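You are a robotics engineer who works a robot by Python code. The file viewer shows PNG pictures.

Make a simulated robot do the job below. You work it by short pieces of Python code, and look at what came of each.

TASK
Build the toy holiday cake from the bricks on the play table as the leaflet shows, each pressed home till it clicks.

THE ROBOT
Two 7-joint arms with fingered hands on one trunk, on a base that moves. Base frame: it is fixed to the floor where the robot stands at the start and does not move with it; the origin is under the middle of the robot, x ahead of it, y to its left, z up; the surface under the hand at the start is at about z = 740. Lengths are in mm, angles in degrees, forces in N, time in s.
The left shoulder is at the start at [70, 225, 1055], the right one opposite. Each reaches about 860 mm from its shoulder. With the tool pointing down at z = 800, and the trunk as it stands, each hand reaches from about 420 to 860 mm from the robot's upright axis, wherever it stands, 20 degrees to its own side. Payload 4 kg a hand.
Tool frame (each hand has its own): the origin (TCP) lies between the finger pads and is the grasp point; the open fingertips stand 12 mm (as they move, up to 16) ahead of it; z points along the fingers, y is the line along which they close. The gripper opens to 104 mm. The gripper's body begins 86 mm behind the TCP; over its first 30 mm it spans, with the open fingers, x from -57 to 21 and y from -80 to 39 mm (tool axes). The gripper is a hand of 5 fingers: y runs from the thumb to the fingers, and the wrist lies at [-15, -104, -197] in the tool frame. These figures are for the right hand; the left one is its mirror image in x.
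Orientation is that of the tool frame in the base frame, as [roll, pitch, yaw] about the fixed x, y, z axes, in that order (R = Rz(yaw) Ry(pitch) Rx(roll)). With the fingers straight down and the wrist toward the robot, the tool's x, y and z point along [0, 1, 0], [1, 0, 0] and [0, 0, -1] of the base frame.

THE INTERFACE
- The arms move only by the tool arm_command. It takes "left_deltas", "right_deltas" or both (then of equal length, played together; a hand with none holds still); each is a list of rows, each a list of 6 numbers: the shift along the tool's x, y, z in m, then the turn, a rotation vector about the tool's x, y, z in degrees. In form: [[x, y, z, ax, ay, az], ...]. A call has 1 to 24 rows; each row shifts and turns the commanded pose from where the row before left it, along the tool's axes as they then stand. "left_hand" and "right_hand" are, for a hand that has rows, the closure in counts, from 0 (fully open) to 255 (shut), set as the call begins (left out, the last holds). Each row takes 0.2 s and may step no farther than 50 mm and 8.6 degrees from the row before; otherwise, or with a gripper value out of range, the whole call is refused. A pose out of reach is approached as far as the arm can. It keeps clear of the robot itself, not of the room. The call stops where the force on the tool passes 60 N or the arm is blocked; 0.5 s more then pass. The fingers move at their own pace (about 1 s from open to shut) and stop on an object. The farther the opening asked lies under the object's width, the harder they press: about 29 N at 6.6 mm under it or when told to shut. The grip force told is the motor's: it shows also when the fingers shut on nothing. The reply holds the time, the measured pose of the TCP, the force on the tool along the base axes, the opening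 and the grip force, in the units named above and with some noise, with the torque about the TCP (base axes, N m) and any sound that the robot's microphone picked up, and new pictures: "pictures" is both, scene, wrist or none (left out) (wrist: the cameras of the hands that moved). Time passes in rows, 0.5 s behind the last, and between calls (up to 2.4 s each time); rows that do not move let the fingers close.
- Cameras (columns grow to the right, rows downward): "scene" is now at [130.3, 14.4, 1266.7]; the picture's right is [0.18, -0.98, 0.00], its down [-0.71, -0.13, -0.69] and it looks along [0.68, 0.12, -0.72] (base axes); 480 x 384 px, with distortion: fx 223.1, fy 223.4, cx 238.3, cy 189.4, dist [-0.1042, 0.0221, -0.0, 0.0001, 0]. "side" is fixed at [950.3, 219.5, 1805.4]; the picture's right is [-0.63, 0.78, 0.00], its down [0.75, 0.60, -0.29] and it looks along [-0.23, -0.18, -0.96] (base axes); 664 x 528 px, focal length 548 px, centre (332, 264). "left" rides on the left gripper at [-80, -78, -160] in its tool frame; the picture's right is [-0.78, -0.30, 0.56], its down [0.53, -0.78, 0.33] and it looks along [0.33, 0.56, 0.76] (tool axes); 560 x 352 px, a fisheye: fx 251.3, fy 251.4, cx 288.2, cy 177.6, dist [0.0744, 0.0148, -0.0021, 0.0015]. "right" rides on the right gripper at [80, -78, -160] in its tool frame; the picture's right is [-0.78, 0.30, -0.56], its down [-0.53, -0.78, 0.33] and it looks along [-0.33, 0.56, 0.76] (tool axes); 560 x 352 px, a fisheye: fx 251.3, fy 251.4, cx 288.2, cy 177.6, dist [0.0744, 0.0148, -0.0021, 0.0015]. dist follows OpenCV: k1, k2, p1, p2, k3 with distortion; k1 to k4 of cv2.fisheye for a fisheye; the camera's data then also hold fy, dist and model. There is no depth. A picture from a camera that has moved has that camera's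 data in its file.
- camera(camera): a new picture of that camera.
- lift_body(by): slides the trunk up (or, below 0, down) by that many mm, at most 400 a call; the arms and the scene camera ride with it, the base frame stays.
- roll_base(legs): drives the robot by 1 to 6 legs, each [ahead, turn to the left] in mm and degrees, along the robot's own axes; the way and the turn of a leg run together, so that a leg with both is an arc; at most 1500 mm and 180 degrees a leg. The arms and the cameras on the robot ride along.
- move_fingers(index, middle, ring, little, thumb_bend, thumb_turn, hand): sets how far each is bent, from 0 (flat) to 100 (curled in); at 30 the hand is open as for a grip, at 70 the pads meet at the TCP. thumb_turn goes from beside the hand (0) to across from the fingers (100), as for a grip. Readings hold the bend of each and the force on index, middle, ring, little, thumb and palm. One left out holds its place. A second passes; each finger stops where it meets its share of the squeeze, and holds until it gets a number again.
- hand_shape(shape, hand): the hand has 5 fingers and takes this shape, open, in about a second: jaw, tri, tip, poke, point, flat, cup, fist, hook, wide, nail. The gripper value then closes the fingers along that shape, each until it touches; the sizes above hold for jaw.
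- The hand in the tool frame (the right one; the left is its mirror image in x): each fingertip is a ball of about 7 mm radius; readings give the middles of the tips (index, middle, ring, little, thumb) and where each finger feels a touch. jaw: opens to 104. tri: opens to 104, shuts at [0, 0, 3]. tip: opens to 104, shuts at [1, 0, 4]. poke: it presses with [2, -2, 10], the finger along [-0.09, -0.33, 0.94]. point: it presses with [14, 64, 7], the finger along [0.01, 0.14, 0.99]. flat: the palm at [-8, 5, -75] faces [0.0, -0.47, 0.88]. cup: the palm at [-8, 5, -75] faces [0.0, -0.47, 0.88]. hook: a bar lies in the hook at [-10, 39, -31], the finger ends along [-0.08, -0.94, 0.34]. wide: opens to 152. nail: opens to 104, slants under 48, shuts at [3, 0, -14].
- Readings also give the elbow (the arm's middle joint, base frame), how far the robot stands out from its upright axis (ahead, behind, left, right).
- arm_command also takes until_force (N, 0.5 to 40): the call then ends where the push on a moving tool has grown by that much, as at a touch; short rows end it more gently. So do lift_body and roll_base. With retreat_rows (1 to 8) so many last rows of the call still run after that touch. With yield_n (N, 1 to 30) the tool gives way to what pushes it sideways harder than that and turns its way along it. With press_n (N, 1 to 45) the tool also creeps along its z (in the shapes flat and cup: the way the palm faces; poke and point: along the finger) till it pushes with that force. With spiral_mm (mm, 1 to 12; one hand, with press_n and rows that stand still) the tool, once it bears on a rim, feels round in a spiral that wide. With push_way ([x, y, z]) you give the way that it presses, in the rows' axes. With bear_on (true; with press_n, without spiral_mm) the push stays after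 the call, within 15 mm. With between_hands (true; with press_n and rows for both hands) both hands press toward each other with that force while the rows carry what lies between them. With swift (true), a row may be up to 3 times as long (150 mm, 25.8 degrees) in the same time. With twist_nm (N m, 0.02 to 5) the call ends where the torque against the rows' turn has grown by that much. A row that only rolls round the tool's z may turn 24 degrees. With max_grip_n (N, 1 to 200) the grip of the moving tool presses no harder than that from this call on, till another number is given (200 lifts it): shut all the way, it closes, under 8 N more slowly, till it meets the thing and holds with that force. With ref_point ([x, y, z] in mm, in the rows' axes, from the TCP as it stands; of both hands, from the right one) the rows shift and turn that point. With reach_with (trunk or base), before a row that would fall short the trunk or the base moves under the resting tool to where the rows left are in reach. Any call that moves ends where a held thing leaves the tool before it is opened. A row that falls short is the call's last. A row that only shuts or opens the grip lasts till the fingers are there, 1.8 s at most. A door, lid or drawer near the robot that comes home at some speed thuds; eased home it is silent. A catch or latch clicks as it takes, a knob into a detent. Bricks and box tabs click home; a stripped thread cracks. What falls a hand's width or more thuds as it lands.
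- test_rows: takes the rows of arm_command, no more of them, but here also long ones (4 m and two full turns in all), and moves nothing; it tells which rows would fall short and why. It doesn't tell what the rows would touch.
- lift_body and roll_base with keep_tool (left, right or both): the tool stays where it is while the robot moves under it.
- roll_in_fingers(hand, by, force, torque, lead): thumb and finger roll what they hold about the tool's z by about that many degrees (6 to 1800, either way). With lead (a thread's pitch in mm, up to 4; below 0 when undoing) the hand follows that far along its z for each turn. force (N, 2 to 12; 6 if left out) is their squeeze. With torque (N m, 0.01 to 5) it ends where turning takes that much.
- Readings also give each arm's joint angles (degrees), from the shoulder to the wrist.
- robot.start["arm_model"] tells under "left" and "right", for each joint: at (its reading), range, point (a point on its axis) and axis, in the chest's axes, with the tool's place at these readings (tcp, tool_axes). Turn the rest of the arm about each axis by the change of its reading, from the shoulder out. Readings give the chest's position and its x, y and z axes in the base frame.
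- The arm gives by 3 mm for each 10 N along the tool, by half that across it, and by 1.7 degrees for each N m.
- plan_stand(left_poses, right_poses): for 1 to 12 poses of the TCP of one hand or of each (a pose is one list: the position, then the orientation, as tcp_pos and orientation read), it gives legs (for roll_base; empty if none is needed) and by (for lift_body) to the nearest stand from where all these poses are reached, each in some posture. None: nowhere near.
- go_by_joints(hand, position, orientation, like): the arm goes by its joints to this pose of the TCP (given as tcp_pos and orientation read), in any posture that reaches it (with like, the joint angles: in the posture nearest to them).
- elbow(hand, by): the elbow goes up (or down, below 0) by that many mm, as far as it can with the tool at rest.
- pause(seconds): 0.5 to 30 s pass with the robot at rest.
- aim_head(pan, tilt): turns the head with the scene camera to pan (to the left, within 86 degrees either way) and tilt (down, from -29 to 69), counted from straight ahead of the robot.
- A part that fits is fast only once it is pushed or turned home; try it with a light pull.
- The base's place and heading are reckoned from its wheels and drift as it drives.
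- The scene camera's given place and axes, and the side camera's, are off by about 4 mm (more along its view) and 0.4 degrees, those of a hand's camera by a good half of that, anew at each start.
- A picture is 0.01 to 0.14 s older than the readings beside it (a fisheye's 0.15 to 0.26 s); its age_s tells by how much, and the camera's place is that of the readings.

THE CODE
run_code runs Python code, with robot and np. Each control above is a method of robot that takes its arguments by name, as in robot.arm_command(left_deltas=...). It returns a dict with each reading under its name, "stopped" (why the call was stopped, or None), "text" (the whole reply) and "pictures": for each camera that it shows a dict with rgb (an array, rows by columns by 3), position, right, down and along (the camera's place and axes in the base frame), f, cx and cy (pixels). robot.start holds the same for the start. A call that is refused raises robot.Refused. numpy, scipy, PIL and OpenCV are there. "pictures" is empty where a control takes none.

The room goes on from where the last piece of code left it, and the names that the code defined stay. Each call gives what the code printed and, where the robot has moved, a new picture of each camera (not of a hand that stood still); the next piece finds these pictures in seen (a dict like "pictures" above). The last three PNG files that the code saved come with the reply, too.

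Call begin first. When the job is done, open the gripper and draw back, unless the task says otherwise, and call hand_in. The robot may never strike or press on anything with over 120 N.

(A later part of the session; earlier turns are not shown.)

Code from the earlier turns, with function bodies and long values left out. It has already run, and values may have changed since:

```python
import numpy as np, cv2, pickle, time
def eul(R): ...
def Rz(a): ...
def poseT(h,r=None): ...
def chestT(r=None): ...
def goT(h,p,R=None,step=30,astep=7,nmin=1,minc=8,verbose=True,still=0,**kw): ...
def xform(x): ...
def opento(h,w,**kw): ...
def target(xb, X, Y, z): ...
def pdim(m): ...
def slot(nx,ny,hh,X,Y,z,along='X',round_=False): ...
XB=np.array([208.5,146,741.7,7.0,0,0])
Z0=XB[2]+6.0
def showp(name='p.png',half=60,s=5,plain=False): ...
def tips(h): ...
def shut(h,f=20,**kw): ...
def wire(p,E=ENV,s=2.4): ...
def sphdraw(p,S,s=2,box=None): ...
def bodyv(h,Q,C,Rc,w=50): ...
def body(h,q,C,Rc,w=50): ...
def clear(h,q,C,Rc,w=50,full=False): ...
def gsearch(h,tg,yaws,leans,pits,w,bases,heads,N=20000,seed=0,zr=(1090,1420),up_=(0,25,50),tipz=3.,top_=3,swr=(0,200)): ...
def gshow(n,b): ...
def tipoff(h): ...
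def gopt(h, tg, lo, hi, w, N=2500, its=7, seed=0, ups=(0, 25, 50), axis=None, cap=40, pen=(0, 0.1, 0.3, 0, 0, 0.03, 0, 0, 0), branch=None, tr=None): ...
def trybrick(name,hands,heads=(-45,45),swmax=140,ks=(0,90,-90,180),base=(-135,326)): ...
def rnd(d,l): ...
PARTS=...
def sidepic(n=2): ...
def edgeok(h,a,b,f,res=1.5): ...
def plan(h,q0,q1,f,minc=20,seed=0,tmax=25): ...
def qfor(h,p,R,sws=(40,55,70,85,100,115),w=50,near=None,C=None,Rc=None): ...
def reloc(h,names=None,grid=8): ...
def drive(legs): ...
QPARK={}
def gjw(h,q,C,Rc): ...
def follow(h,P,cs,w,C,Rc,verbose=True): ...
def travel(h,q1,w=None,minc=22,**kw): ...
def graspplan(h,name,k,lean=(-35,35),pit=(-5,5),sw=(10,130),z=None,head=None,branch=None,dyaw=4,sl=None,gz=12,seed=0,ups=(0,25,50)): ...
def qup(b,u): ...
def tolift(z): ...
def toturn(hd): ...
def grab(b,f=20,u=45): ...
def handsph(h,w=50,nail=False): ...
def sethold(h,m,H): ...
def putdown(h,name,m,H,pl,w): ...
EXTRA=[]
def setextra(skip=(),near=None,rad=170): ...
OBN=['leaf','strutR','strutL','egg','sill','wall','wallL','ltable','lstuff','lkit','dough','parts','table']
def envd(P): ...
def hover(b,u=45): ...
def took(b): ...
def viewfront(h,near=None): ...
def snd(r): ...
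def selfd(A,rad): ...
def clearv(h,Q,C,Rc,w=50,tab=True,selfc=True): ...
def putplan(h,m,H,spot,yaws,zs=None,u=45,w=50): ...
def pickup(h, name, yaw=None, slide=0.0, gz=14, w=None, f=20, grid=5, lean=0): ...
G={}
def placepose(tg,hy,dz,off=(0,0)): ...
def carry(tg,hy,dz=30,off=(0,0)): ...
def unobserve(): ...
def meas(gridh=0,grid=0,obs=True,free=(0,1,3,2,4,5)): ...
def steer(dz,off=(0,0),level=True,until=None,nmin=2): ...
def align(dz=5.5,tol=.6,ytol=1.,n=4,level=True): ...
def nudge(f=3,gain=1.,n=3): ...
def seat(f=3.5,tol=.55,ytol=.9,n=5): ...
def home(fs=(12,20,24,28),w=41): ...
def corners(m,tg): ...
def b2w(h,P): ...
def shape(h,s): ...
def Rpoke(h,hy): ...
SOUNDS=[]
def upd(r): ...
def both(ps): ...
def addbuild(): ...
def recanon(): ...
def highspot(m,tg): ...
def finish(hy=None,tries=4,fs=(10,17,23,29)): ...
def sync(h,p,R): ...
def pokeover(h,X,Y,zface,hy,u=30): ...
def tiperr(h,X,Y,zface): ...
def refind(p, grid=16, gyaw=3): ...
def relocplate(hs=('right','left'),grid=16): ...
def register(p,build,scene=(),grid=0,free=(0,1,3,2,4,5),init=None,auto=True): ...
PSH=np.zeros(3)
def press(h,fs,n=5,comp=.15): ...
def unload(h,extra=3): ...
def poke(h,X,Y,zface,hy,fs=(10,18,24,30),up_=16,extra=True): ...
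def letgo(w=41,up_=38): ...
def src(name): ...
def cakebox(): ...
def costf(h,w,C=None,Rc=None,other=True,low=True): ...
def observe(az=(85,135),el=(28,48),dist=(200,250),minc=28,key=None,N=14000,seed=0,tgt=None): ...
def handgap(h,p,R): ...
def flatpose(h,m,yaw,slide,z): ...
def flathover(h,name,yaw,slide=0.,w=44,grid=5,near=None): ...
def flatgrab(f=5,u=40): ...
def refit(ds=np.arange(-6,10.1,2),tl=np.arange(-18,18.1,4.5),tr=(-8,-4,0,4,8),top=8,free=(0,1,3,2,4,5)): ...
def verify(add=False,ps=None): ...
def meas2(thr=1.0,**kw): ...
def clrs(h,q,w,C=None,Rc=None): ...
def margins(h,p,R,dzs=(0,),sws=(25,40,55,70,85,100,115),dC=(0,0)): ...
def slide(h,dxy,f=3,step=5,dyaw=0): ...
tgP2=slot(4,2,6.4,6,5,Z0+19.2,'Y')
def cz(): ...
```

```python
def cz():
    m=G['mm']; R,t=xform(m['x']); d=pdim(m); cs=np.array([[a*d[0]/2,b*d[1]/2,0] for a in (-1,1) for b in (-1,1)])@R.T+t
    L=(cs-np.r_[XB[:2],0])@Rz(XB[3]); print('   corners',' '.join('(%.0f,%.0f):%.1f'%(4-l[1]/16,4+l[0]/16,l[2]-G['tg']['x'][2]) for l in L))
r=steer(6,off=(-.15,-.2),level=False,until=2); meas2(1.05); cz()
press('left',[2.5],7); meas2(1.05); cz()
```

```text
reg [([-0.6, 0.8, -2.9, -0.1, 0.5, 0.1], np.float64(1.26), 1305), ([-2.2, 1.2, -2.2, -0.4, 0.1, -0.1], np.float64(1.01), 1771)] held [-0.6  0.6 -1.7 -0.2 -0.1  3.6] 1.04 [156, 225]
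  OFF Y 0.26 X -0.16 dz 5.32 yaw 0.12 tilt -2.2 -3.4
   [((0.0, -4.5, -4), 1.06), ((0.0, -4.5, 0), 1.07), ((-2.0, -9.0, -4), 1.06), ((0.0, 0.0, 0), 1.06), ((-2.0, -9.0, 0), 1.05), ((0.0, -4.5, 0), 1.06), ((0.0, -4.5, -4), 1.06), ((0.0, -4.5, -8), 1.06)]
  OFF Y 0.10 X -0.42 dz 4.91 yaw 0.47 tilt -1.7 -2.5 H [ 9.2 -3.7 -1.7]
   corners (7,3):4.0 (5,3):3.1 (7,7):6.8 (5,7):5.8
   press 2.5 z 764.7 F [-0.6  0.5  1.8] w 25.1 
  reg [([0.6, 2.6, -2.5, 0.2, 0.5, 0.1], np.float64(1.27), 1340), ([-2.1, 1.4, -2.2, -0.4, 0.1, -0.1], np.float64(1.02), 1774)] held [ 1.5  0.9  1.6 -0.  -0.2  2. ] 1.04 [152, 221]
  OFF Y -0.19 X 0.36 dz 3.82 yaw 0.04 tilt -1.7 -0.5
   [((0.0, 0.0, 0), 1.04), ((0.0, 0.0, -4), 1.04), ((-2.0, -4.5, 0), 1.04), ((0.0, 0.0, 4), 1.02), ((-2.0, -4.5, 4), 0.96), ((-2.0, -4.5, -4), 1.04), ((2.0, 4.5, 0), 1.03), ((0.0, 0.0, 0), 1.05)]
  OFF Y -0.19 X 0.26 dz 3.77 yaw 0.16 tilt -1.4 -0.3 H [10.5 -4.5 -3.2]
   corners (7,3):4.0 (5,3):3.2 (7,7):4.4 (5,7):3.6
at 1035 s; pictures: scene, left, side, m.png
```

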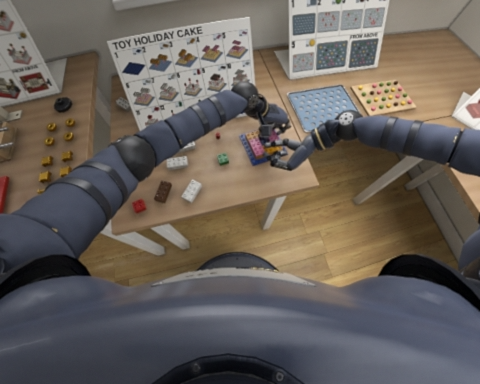

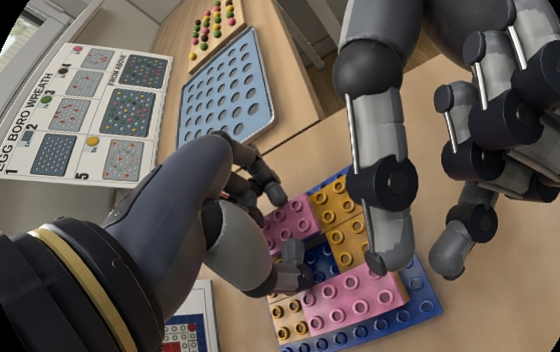

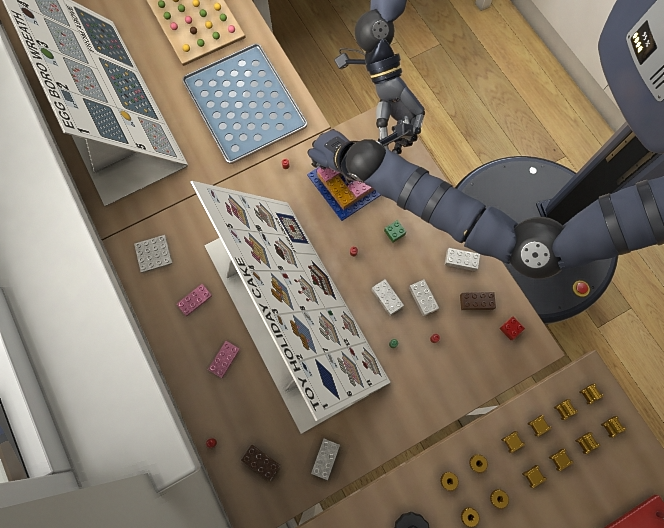

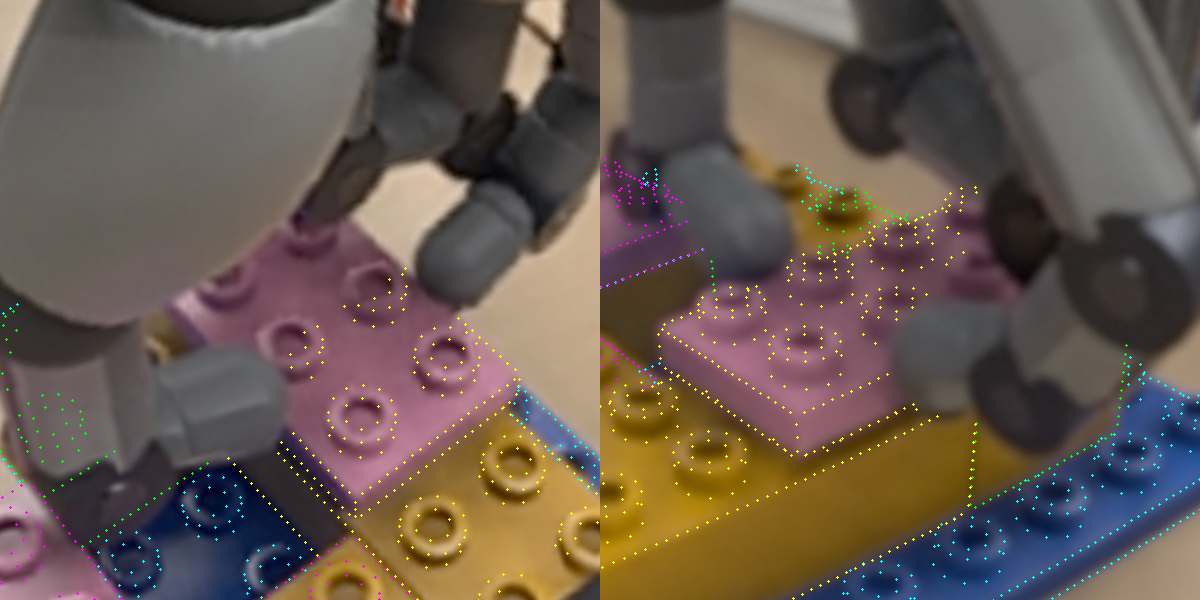

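```python
press('left',[4.5],6); meas2(.95); cz(); letgo(37); o=verify(); cz()
for hy in (-20,-45,-60,-75): print(hy,[handgap('left',target(XB,6,5,Z0+33+u),Rpoke('left',hy)) for u in (0,35)])
```

```text
press 4.5 z 764.5 F [-0.4  0.8  3.6] w 25.1 
  reg [([0.7, 2.5, -2.5, 0.2, 0.5, 0.1], np.float64(1.27), 1346), ([-2.1, 1.4, -2.3, -0.4, 0.1, -0.2], np.float64(1.01), 1767)] held [ 0.1 -0.1  0.2 -0.1  0.   0.1] 1.05 [149, 221]
  OFF Y -0.16 X 0.28 dz 3.72 yaw 0.07 tilt -1.4 -0.4
   corners (7,3):3.9 (5,3):3.1 (7,7):4.3 (5,7):3.5
   open F [0.1 0.5 1.5]
  FINAL Y -0.08 X 0.21 dz 3.67 yaw 0.29 tilt -0.8 -0.5 s [0.9, 1.2, 1.2] reg [[0.1, 1.7, -2.5, 0.2, 0.5, 0.1], [-2.0, 1.2, -2.2, -0.3, 0.0, -0.2]]
   corners (7,3):3.6 (5,3):3.2 (7,7):4.2 (5,7):3.7
-20 [(-28, 26), (1, 26)]
-45 [(16, 33), (31, 34)]
-60 [(35, 35), (43, 36)]
-75 [(50, 33), (55, 35)]
at 1043 s; pictures: scene, left, side, m.png
```

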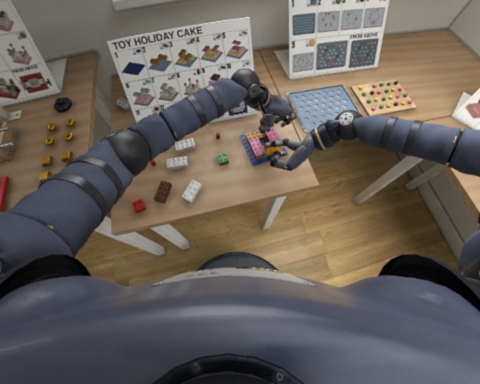

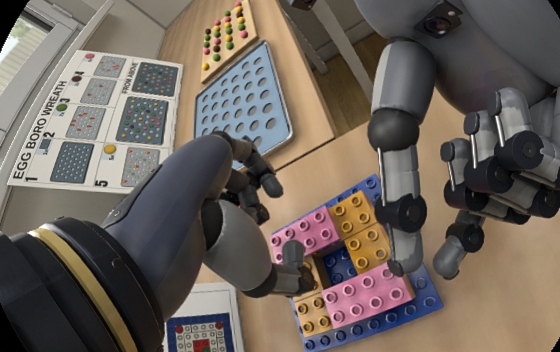

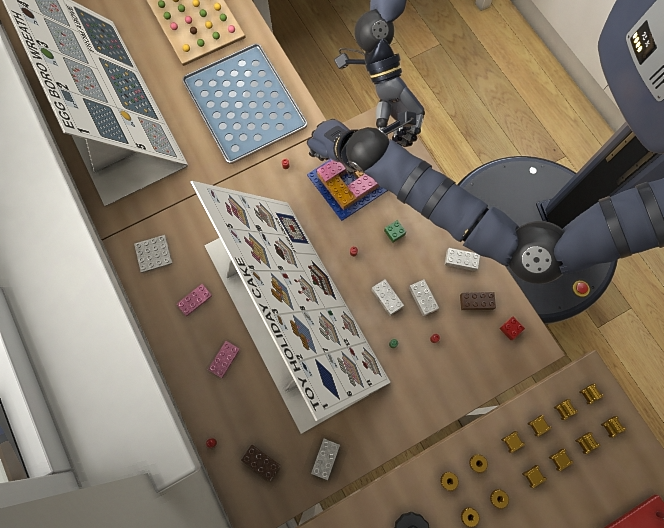

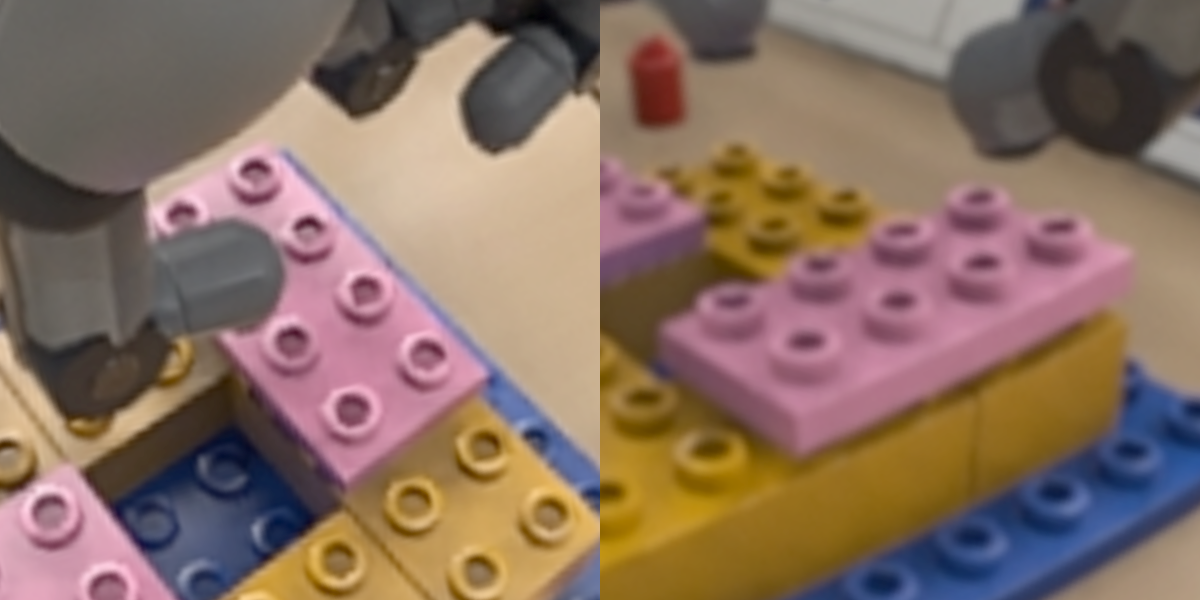

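```python
ck=finish(-68); print(ck); cz()
```

```text
poke at 6.0 5.0 corners [3.6 3.2 4.2 3.7]
   press 4 z 787.5 F [0.  0.1 3. ] w 0.1 
   press 10 z 787.0 F [-0.5  0.8  7.7] w 0.1 
   press 17 z 784.7 F [-1.3  1.2 15.2] w 0.1 
   press 23 z 783.7 F [-3.4  4.6 22.2] w 0.1 
   press 29 z 783.3 F [-3.1  5.9 27.8] w 0.1 
   tip at [-0.4 -3.7  6.8]
  FINAL Y 0.02 X 0.14 dz 2.03 yaw 0.01 tilt 6.9 0.1 s [1.29, 1.29, 1.29] reg [[0.5, 0.5, -3.5, 0.0, 0.3, 0.0], [-1.4, 0.8, -2.3, -0.4, 0.1, -0.1]]
  poke at 5.5 4.5 corners [0.2 4.  0.1 3.9]
   press 4 z 786.1 F [-0.4  0.5  3.1] w 0.1 
   press 10 z 785.7 F [ 0.3 -0.2  7.8] w 0.1 
   press 17 z 783.3 F [ 0.5  0.3 13.6] w 0.1 
   press 23 z 782.2 F [ 2.1 -1.9 22.1] w 0.1 
   press 29 z 783.4 F [ 2.6 -1.8 28.1] w 0.1 
   tip at [-1.6 -2.4  5.8]
  FINAL Y 0.20 X 0.12 dz 0.75 yaw 0.18 tilt -0.1 -1.4 s [1.27, 1.26, 0.84] reg [[0.6, 0.6, -2.4, 0.0, 0.3, 0.0], [-1.4, 0.7, -2.3, -0.3, 0.0, -0.1]]
  poke at 6.0 6.0 corners [ 0.  -0.   1.5  1.5]
   press 4 z 780.8 F [ 0.1 -0.6  2.9] w 0.1 
   press 10 z 780.7 F [0.6 0.6 8.8] w 0.1 
   press 17 z 780.6 F [-1.7  4.  16.6] w 0.1 
   press 23 z 780.5 F [-2.7  5.3 22.4] w 0.1 
   press 29 z 778.9 F [-3.7  8.2 28.2] w 0.1 
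   tip at [-1.7  0.4  4.8]
   >>> heard: click at 1082.4
  FINAL Y -0.08 X 0.11 dz 0.35 yaw 0.09 tilt 1.0 0.1 s [1.27, 1.27, 1.27] reg [[2.3, -3.9, -2.3, 0.0, 0.2, 0.1], [-0.1, -3.5, -2.3, -0.4, 0.1, -0.1]]
  poke at 5.5 4.5 corners [0.1 0.7 0.  0.6]
   press 4 z 784.0 F [-0.2  0.4  2.6] w 0.1 
   press 10 z 783.2 F [-0.5  0.1  8.1] w 0.1 
   press 17 z 782.4 F [ 0.4  1.  16.1] w 0.1 
   press 23 z 782.2 F [-0.1  2.1 22.1] w 0.1 
   press 29 z 781.6 F [-1.6  4.2 28.7] w 0.1 
   tip at [0.4 0.  4. ]
   (wide search left: 0.38 -> 1.31)
   (wide search right: 0.40 -> 1.08)
  FINAL Y 0.17 X 0.04 dz 0.06 yaw -0.01 tilt 0.1 -0.2 s [1.26, 1.27, 1.27] reg [[-2.9, 5.6, -3.4, -0.2, 0.2, 0.1], [-5.7, 5.7, -2.4, -0.6, 0.0, -0.1]]
False
   corners (7,3):-0.1 (5,3):-0.0 (7,7):0.1 (5,7):0.2
at 1097 s; pictures: scene, left, side, m.png
```

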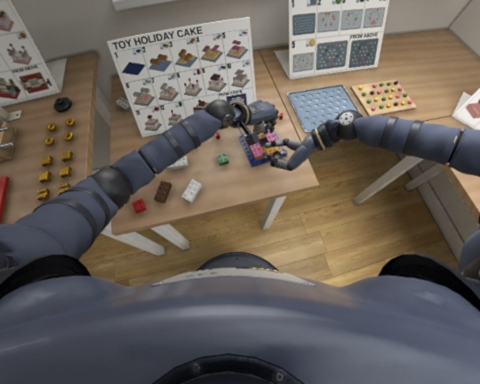

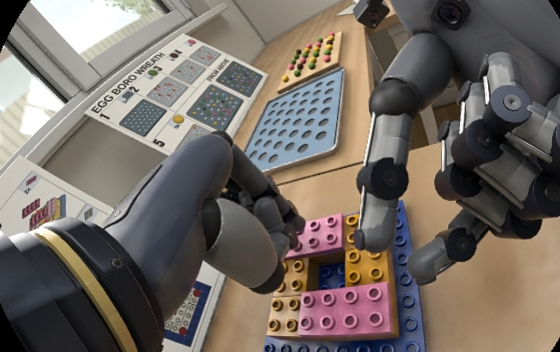

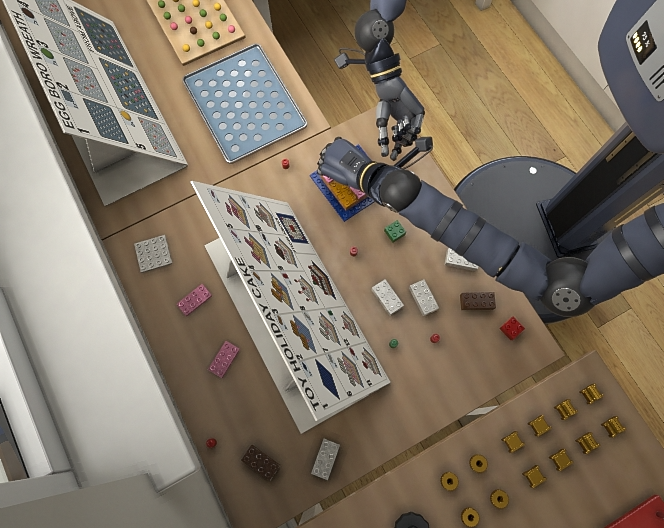

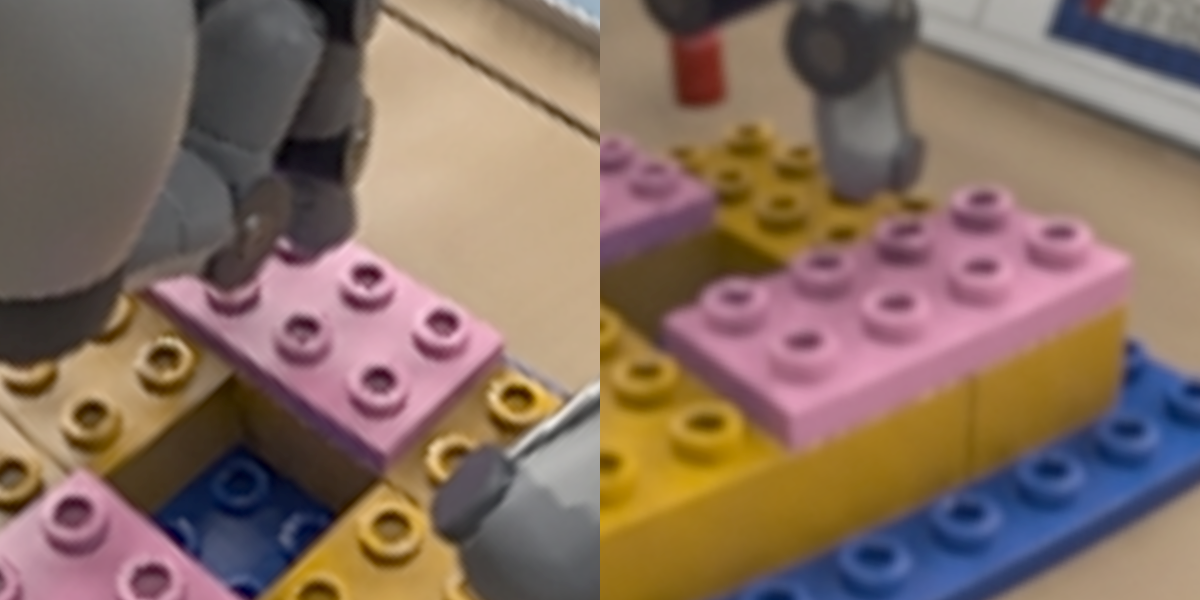

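```python
code='''
def poke(h,X,Y,zface,hy,fs=(10,18,24,30),up_=16,extra=True):
    n0=len(SOUNDS); c,R=pokeover(h,X,Y,zface,hy,12); e=tiperr(h,X,Y,zface); PSH[:]=0
    goT(h,np.r_[poseT(h)[0][:2]-(Rz(XB[3])@e)[:2]*.8,c[2]+4],R,step=3,verbose=False,minc=None); e=tiperr(h,X,Y,zface)
    if np.hypot(e[0],e[1])>3.5: raise RuntimeError('tip off %s'%e)
    press(h,[4],8) or press(h,fs); print('   tip at',np.round(tiperr(h,X,Y,zface),1))
    unload(h,6); goT(h,poseT(h)[0]+[0,0,up_-6],step=6,verbose=False,minc=None); return any('click' in s[1] for s in SOUNDS[n0:])
def cz():
    m=G['mm']; R,t=xform(m['x']); d=pdim(m); cs=np.array([[a*d[0]/2,b*d[1]/2,0] for a in (-1,1) for b in (-1,1)])@R.T+t
    L=(cs-np.r_[XB[:2],0])@Rz(XB[3]); print('   corners',' '.join('(%.0f,%.0f):%.1f'%(4-l[1]/16,4+l[0]/16,l[2]-G['tg']['x'][2]) for l in L))
'''
open('lib35.py','w').write(code); exec(code)
addbuild(); EXTRA.clear()
p=poseT('left')[0]; goT('left',[p[0],p[1],850],verbose=False)
travel('right',QPARK['right'],20,minc=10); shape('left','tip'); opento('left',10); travel('left',QPARK['left'],20,minc=10)
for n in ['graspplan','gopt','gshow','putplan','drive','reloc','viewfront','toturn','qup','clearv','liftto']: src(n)
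```

```text
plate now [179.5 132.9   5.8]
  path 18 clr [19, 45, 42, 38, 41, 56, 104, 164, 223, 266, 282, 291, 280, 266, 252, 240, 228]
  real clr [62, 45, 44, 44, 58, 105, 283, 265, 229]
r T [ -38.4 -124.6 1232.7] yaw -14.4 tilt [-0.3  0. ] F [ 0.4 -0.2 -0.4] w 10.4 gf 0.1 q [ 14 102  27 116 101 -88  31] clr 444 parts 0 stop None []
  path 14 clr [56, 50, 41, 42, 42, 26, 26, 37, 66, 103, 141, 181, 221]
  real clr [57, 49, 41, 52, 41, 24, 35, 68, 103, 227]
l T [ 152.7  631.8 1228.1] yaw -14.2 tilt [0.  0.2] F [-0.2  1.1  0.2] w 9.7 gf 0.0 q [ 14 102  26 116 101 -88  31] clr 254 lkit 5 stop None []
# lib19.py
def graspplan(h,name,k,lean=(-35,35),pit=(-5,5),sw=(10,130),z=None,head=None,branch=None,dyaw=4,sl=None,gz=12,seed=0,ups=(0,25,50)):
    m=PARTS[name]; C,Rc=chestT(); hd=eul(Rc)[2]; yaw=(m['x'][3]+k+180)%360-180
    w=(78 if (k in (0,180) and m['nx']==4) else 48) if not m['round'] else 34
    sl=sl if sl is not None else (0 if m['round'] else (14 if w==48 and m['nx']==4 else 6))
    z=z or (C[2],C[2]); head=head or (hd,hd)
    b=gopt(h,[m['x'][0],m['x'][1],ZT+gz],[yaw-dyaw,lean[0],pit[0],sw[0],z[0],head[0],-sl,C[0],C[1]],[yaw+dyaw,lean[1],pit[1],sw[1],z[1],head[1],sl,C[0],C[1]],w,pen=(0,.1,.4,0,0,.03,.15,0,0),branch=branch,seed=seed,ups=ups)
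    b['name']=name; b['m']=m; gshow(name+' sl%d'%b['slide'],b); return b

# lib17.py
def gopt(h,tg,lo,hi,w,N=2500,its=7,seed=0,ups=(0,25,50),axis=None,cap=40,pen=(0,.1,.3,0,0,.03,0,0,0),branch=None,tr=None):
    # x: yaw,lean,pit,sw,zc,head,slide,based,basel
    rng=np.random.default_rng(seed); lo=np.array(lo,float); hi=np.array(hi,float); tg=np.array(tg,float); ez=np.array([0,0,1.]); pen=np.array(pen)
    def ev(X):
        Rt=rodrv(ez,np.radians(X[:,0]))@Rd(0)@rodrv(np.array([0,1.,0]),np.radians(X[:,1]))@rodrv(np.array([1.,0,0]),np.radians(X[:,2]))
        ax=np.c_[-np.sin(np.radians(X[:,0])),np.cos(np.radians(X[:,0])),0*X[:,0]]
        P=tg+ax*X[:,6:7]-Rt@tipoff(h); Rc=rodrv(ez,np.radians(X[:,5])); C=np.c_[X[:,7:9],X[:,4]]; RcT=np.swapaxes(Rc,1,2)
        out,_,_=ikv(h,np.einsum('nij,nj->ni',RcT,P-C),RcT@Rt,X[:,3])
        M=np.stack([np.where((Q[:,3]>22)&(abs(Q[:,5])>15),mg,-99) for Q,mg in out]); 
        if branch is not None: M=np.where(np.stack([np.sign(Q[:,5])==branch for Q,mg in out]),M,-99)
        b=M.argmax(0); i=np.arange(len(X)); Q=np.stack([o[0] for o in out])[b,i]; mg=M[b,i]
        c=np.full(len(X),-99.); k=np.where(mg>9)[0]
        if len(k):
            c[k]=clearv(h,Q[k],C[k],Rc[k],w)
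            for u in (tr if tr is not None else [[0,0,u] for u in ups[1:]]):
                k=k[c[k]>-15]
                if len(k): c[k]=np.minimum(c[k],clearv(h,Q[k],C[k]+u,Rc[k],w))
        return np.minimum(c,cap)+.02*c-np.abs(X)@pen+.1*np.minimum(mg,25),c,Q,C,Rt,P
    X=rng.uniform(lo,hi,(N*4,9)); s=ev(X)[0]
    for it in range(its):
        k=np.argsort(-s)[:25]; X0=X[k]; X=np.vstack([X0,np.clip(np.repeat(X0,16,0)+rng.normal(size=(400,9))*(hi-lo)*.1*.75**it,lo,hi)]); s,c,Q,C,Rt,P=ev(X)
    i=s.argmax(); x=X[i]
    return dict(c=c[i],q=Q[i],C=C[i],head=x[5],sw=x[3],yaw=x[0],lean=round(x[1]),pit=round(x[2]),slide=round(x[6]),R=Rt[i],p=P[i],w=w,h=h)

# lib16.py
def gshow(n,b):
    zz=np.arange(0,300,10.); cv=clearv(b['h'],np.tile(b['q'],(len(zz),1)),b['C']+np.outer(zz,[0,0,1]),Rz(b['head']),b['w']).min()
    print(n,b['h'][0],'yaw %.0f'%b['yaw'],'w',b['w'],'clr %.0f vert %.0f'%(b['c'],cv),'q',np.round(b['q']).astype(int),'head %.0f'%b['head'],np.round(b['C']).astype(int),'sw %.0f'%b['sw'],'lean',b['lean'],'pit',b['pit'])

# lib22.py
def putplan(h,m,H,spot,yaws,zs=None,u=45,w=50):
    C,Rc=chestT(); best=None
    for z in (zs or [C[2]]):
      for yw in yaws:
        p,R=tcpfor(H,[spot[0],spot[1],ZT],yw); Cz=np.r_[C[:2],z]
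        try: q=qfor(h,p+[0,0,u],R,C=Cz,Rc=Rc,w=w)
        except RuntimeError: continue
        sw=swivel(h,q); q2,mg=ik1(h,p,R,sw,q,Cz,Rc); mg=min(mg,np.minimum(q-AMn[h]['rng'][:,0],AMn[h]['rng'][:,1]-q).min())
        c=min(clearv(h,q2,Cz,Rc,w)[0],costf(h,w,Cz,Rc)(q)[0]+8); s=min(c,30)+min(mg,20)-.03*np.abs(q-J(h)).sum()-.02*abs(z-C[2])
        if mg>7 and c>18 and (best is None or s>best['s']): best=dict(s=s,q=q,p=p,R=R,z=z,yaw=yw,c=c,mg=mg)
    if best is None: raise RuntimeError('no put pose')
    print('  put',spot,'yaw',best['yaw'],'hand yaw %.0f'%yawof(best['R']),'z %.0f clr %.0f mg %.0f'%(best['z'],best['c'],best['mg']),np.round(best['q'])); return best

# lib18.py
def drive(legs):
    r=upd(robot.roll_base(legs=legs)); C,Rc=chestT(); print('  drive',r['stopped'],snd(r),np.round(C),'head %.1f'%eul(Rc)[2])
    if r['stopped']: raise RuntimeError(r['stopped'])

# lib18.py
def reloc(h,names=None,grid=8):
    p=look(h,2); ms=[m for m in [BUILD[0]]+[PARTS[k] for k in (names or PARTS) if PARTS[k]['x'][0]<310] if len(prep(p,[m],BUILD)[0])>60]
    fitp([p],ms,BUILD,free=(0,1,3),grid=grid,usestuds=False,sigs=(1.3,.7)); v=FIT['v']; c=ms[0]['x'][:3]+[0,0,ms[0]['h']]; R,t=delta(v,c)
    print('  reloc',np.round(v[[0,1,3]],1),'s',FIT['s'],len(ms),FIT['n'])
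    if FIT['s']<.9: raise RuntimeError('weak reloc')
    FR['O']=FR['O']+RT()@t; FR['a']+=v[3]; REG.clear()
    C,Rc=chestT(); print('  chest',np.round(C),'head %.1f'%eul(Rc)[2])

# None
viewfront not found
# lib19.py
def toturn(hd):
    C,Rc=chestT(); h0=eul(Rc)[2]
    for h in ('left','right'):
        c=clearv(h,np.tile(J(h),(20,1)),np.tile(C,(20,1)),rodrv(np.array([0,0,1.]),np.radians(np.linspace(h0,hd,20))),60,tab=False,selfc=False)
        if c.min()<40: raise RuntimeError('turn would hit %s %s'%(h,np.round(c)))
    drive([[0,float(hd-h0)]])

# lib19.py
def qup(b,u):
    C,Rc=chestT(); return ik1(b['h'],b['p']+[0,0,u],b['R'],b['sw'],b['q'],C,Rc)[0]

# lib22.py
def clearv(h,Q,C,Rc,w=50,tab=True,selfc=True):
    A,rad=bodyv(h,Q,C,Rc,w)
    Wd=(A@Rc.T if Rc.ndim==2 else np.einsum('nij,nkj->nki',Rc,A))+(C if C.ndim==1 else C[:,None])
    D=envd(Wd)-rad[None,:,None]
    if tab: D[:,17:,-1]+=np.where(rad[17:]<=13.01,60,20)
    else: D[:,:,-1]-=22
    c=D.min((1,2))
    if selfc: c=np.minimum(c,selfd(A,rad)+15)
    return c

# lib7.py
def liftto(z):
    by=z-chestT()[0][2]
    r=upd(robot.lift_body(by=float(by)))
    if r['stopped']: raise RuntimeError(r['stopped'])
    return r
at 1124 s; pictures: scene, right, left, side
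```

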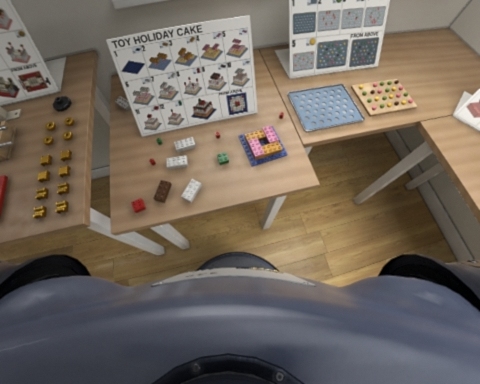

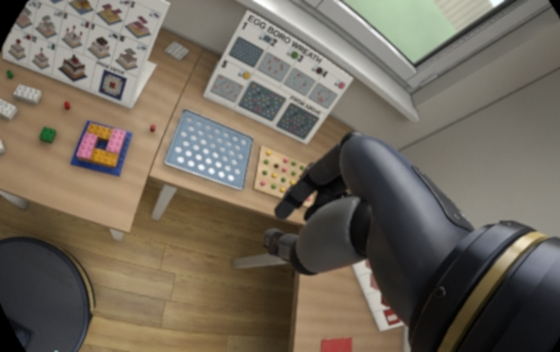

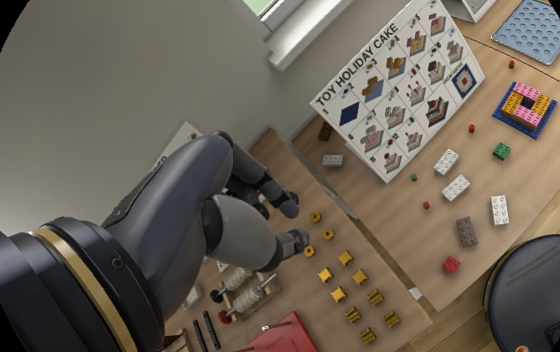

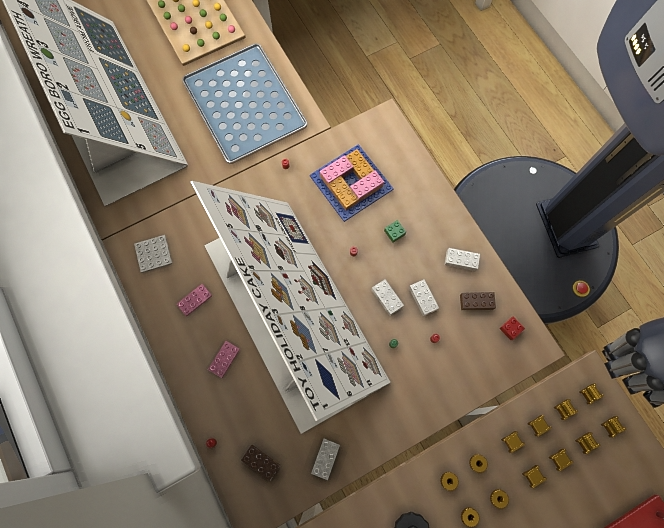

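```python
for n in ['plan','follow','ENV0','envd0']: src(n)
print(OBN)
tolift(1330); C,Rc=chestT(); hd=eul(Rc)[2]; print(C,hd)
s=(C[1]-330)/np.sin(np.radians(-hd)); print(s)
drive([[float(s),0]]); toturn(0.)
```

```text
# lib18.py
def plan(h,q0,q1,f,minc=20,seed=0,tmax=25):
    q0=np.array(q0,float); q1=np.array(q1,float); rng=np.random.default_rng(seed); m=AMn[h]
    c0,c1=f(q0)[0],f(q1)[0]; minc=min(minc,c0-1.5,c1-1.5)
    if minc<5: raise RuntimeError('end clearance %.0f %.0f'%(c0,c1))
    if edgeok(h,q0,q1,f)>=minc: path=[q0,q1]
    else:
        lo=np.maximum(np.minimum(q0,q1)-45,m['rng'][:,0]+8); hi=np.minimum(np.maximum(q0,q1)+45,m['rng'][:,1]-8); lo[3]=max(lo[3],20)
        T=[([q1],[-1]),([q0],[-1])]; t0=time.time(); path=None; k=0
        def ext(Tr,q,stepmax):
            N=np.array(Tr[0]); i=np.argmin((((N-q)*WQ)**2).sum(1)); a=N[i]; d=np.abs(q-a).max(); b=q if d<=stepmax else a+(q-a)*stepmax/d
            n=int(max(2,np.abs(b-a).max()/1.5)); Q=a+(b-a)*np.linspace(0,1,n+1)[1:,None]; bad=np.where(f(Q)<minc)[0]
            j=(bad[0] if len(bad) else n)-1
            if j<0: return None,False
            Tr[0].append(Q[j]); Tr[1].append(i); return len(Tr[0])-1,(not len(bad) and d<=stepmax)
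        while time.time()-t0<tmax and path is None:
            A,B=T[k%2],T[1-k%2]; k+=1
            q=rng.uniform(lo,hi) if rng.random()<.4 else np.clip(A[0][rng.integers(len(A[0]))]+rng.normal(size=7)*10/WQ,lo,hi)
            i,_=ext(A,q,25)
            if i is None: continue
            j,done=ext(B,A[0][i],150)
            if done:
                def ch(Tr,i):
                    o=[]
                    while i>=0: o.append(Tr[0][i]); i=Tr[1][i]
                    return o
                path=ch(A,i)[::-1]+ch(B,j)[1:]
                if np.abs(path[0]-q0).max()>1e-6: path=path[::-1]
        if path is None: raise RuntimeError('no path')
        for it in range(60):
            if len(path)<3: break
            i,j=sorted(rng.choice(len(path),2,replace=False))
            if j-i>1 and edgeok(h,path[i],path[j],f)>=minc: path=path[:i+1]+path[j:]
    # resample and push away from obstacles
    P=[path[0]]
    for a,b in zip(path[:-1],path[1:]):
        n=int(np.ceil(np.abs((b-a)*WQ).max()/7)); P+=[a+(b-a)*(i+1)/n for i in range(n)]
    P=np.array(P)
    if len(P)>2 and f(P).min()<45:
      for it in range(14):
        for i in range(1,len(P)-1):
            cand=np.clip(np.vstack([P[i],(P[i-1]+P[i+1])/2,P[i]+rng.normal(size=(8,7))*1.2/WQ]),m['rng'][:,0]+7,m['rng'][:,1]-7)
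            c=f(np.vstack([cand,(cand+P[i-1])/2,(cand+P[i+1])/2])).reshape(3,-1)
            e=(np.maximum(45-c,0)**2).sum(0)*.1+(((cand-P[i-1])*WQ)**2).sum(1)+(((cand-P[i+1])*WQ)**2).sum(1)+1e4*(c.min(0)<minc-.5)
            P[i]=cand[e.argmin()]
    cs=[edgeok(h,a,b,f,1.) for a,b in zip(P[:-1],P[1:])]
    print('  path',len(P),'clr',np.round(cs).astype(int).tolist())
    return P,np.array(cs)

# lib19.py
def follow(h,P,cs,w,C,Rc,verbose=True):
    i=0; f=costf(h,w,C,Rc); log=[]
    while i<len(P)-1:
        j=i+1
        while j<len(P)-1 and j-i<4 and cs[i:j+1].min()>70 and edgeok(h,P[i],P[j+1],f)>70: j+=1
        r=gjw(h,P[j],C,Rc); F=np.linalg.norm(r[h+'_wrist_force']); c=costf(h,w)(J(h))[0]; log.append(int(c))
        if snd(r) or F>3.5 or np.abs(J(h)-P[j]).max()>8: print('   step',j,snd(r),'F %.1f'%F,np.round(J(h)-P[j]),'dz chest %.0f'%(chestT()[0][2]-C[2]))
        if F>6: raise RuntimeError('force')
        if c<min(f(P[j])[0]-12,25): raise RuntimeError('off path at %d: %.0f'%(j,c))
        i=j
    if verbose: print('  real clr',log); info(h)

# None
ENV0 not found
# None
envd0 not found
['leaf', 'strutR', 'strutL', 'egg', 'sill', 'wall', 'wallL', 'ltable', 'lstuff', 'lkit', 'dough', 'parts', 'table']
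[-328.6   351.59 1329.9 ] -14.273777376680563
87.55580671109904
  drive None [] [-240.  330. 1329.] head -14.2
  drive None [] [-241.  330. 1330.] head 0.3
at 1130 s; pictures: scene, right, left, side
```

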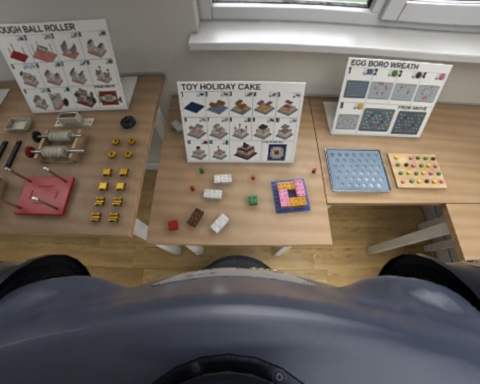

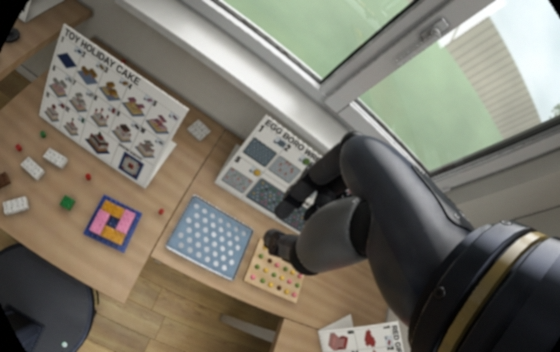

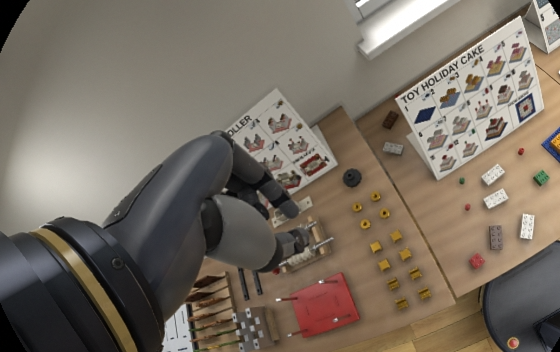

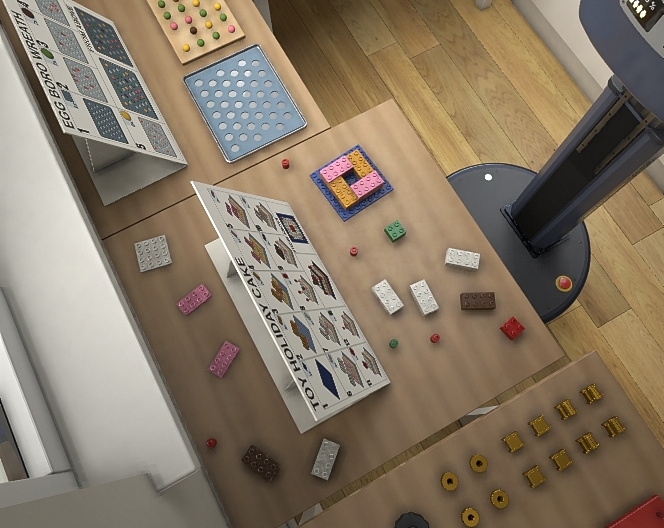

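```python
import dis
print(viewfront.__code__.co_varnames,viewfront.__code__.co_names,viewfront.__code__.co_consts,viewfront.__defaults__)
drive([[105.,0]])
```

```text
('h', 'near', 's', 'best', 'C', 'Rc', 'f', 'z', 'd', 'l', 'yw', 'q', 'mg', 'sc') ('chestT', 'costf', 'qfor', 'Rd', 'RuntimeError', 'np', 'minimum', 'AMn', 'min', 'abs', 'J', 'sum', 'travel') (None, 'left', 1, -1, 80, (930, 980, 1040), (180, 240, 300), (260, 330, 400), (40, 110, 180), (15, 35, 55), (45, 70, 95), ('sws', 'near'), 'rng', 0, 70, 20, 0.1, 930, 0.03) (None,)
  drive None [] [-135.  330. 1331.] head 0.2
at 1132 s; pictures: scene, right, left, side
```

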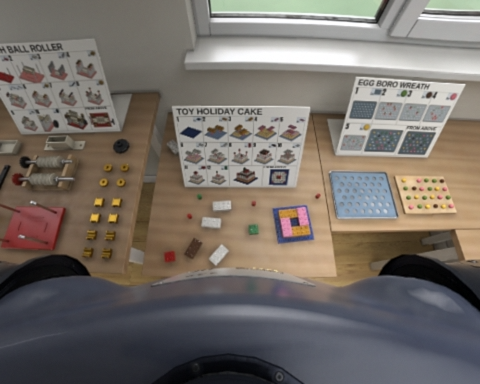

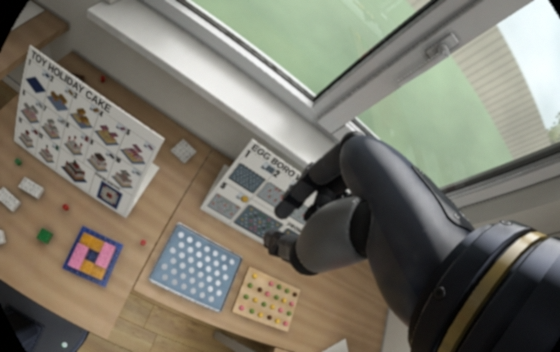

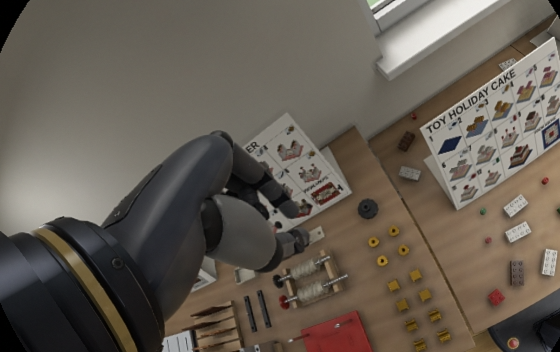

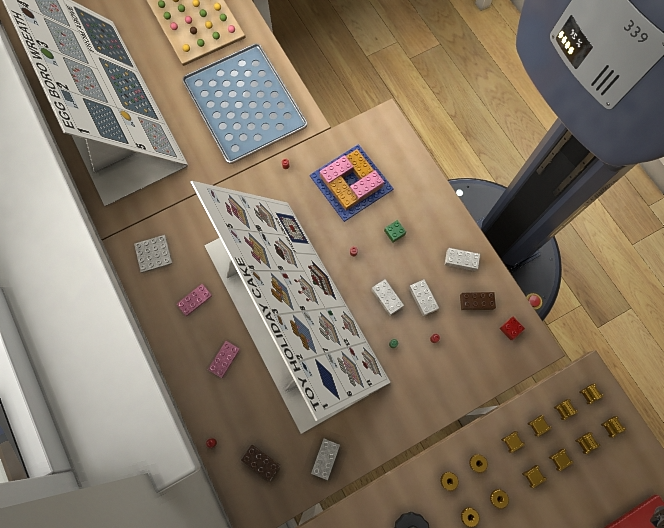

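```python
viewfront('left'); reloc('left'); reloc('left',grid=2)
print({k:np.round(m['x'][[0,1,3]]).tolist() for k,m in PARTS.items()})
setextra(['w4'],PARTS['w4']['x'])
for k in (-90,90,0,180):
    try: b=graspplan('left','w4',k,z=(1120,1330),head=(-15,15),branch=-1)
    except Exception as e: print(k,e)
```

```text
path 11 clr [228, 239, 225, 184, 164, 136, 97, 75, 69, 70]
  real clr [184, 76, 70, 81]
l T [299.  400.6 929.5] yaw -54.9 tilt [-0.1 -0.1] F [ 0.5 -0.3  0.5] w 9.7 gf 0.0 q [ 21  32 -44 114  42 -67  -4] clr 82 leaf 34 stop None []
  reloc [ 3.6  0.7 -0. ] s 1.6 8 [1222]
  chest [-138.  330. 1330.] head 0.2
  reloc [-0.2 -1.1 -0. ] s 1.59 8 [1225]
  chest [-138.  331. 1330.] head 0.2
{'w1': [241.0, 386.0, 95.0], 'w2': [178.0, 420.0, 85.0], 'w3': [70.0, 390.0, -40.0], 'g2': [157.0, 274.0, 4.0], 'r2x2': [61.0, 553.0, 13.0], 'br2': [88.0, 474.0, -27.0], 'red2': [202.0, 500.0, 0.0], 'red3': [252.0, 271.0, 0.0], 'red4': [284.0, 33.0, 0.0], 'green1': [275.0, 470.0, 0.0], 'wplate': [611.0, 78.0, -11.0], 'pk1': [577.0, 205.0, 13.0], 'pk2': [576.0, 339.0, 32.0], 'red1': [656.0, 469.0, 0.0], 'br1': [596.0, 539.0, -63.0], 'w4': [490.0, 591.0, 41.0]}
w4 sl-4 l yaw -45 w 48 clr 32 vert 6 q [ 49  43 -78  72  49 -31  -5] head -3 [-138  331 1256] sw 87 lean 18 pit 5
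w4 sl10 l yaw 135 w 48 clr 12 vert 11 q [  79   37 -104   42   99 -106  150] head -15 [-138  331 1120] sw 106 lean 17 pit 5
w4 sl0 l yaw 39 w 78 clr -11 vert -16 q [ 29  11 -20  61  -7 -66  59] head -1 [-138  331 1281] sw 23 lean -1 pit 5
w4 sl5 l yaw -143 w 78 clr 27 vert 4 q [  79   30 -116   23  130 -100 -136] head -14 [-138  331 1120] sw 119 lean -10 pit 5
at 1139 s; pictures: scene, left, side
```

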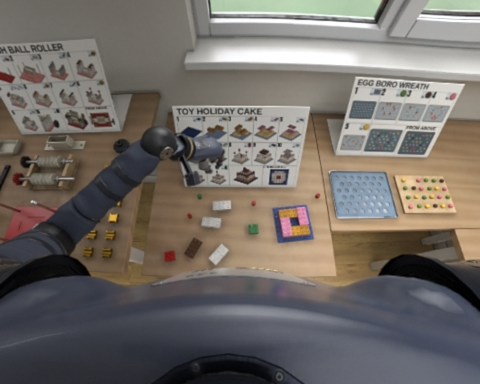

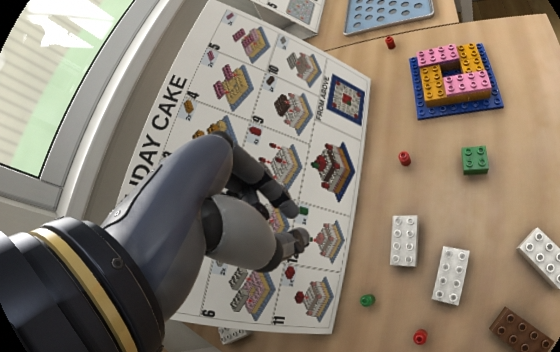

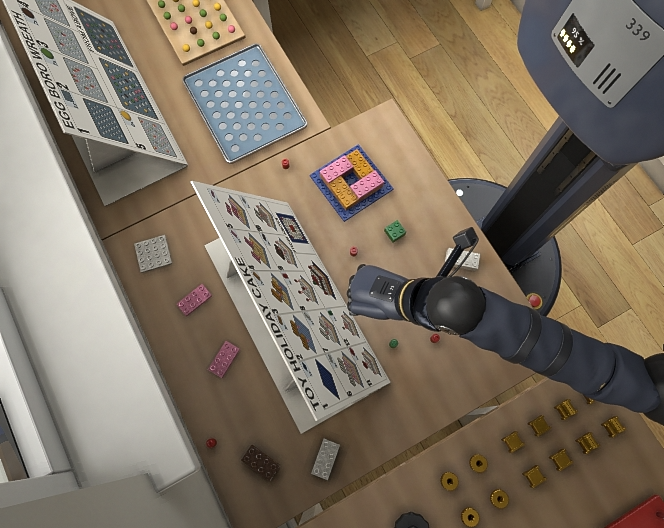

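```python
bs=[graspplan('left','w4',-90,z=(1180,1330),branch=-1,seed=s) for s in (0,1)]
b=max(bs,key=lambda b:b['c'])
goT('left',poseT('left')[0]+[-60,0,110],verbose=False)
tolift(b['C'][2]); C,Rc=chestT(); print(C, clrs('left',b['q'],48,C,Rc), clrs('left',qup(b,45),48,C,Rc))
m1=hover(b)
```

```text
w4 sl-4 l yaw -45 w 48 clr 32 vert 6 q [ 50  31 -88  52  58 -20 -12] head 0 [-138  331 1326] sw 93 lean 18 pit 5
w4 sl-4 l yaw -45 w 48 clr 32 vert 6 q [ 47  38 -73  68  49 -33 -11] head 0 [-138  331 1260] sw 80 lean 18 pit 5
[-137.7   331.17 1326.1 ] [('table', 1, 58, [509, 566, 751, 8]), ('ltable', 31, 25, [458, 604, 881, 23]), ('leaf', 32, 38, [343, 543, 897, 22]), ('lstuff', 52, 19, [419, 605, 915, 34])] [('ltable', 32, 48, [453, 612, 821, 10]), ('leaf', 32, 21, [439, 585, 918, 23]), ('table', 46, 58, [509, 566, 796, 8]), ('lstuff', 68, 48, [453, 612, 821, 10])]
  path 16 clr [84, 91, 88, 55, 36, 36, 42, 42, 41, 45, 51, 46, 44, 38, 31]
  real clr [87, 54, 37, 46, 49, 41, 43, 51, 52, 47, 43, 37, 31]
l T [485.6 587.8 802.4] yaw -43.7 tilt [ 5.  17.9] F [ 0.3 -0.4  0.2] w 46.9 gf 0.0 q [ 54  37 -87  64  53 -26  -6] clr 32 ltable 48 stop None []
  part [491.9 590.6 741.7  40.7] moved [ 2.2 -0.6 -0.3] s 1.06 [408]
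at 1155 s; pictures: scene, right, left, side, p.png
```

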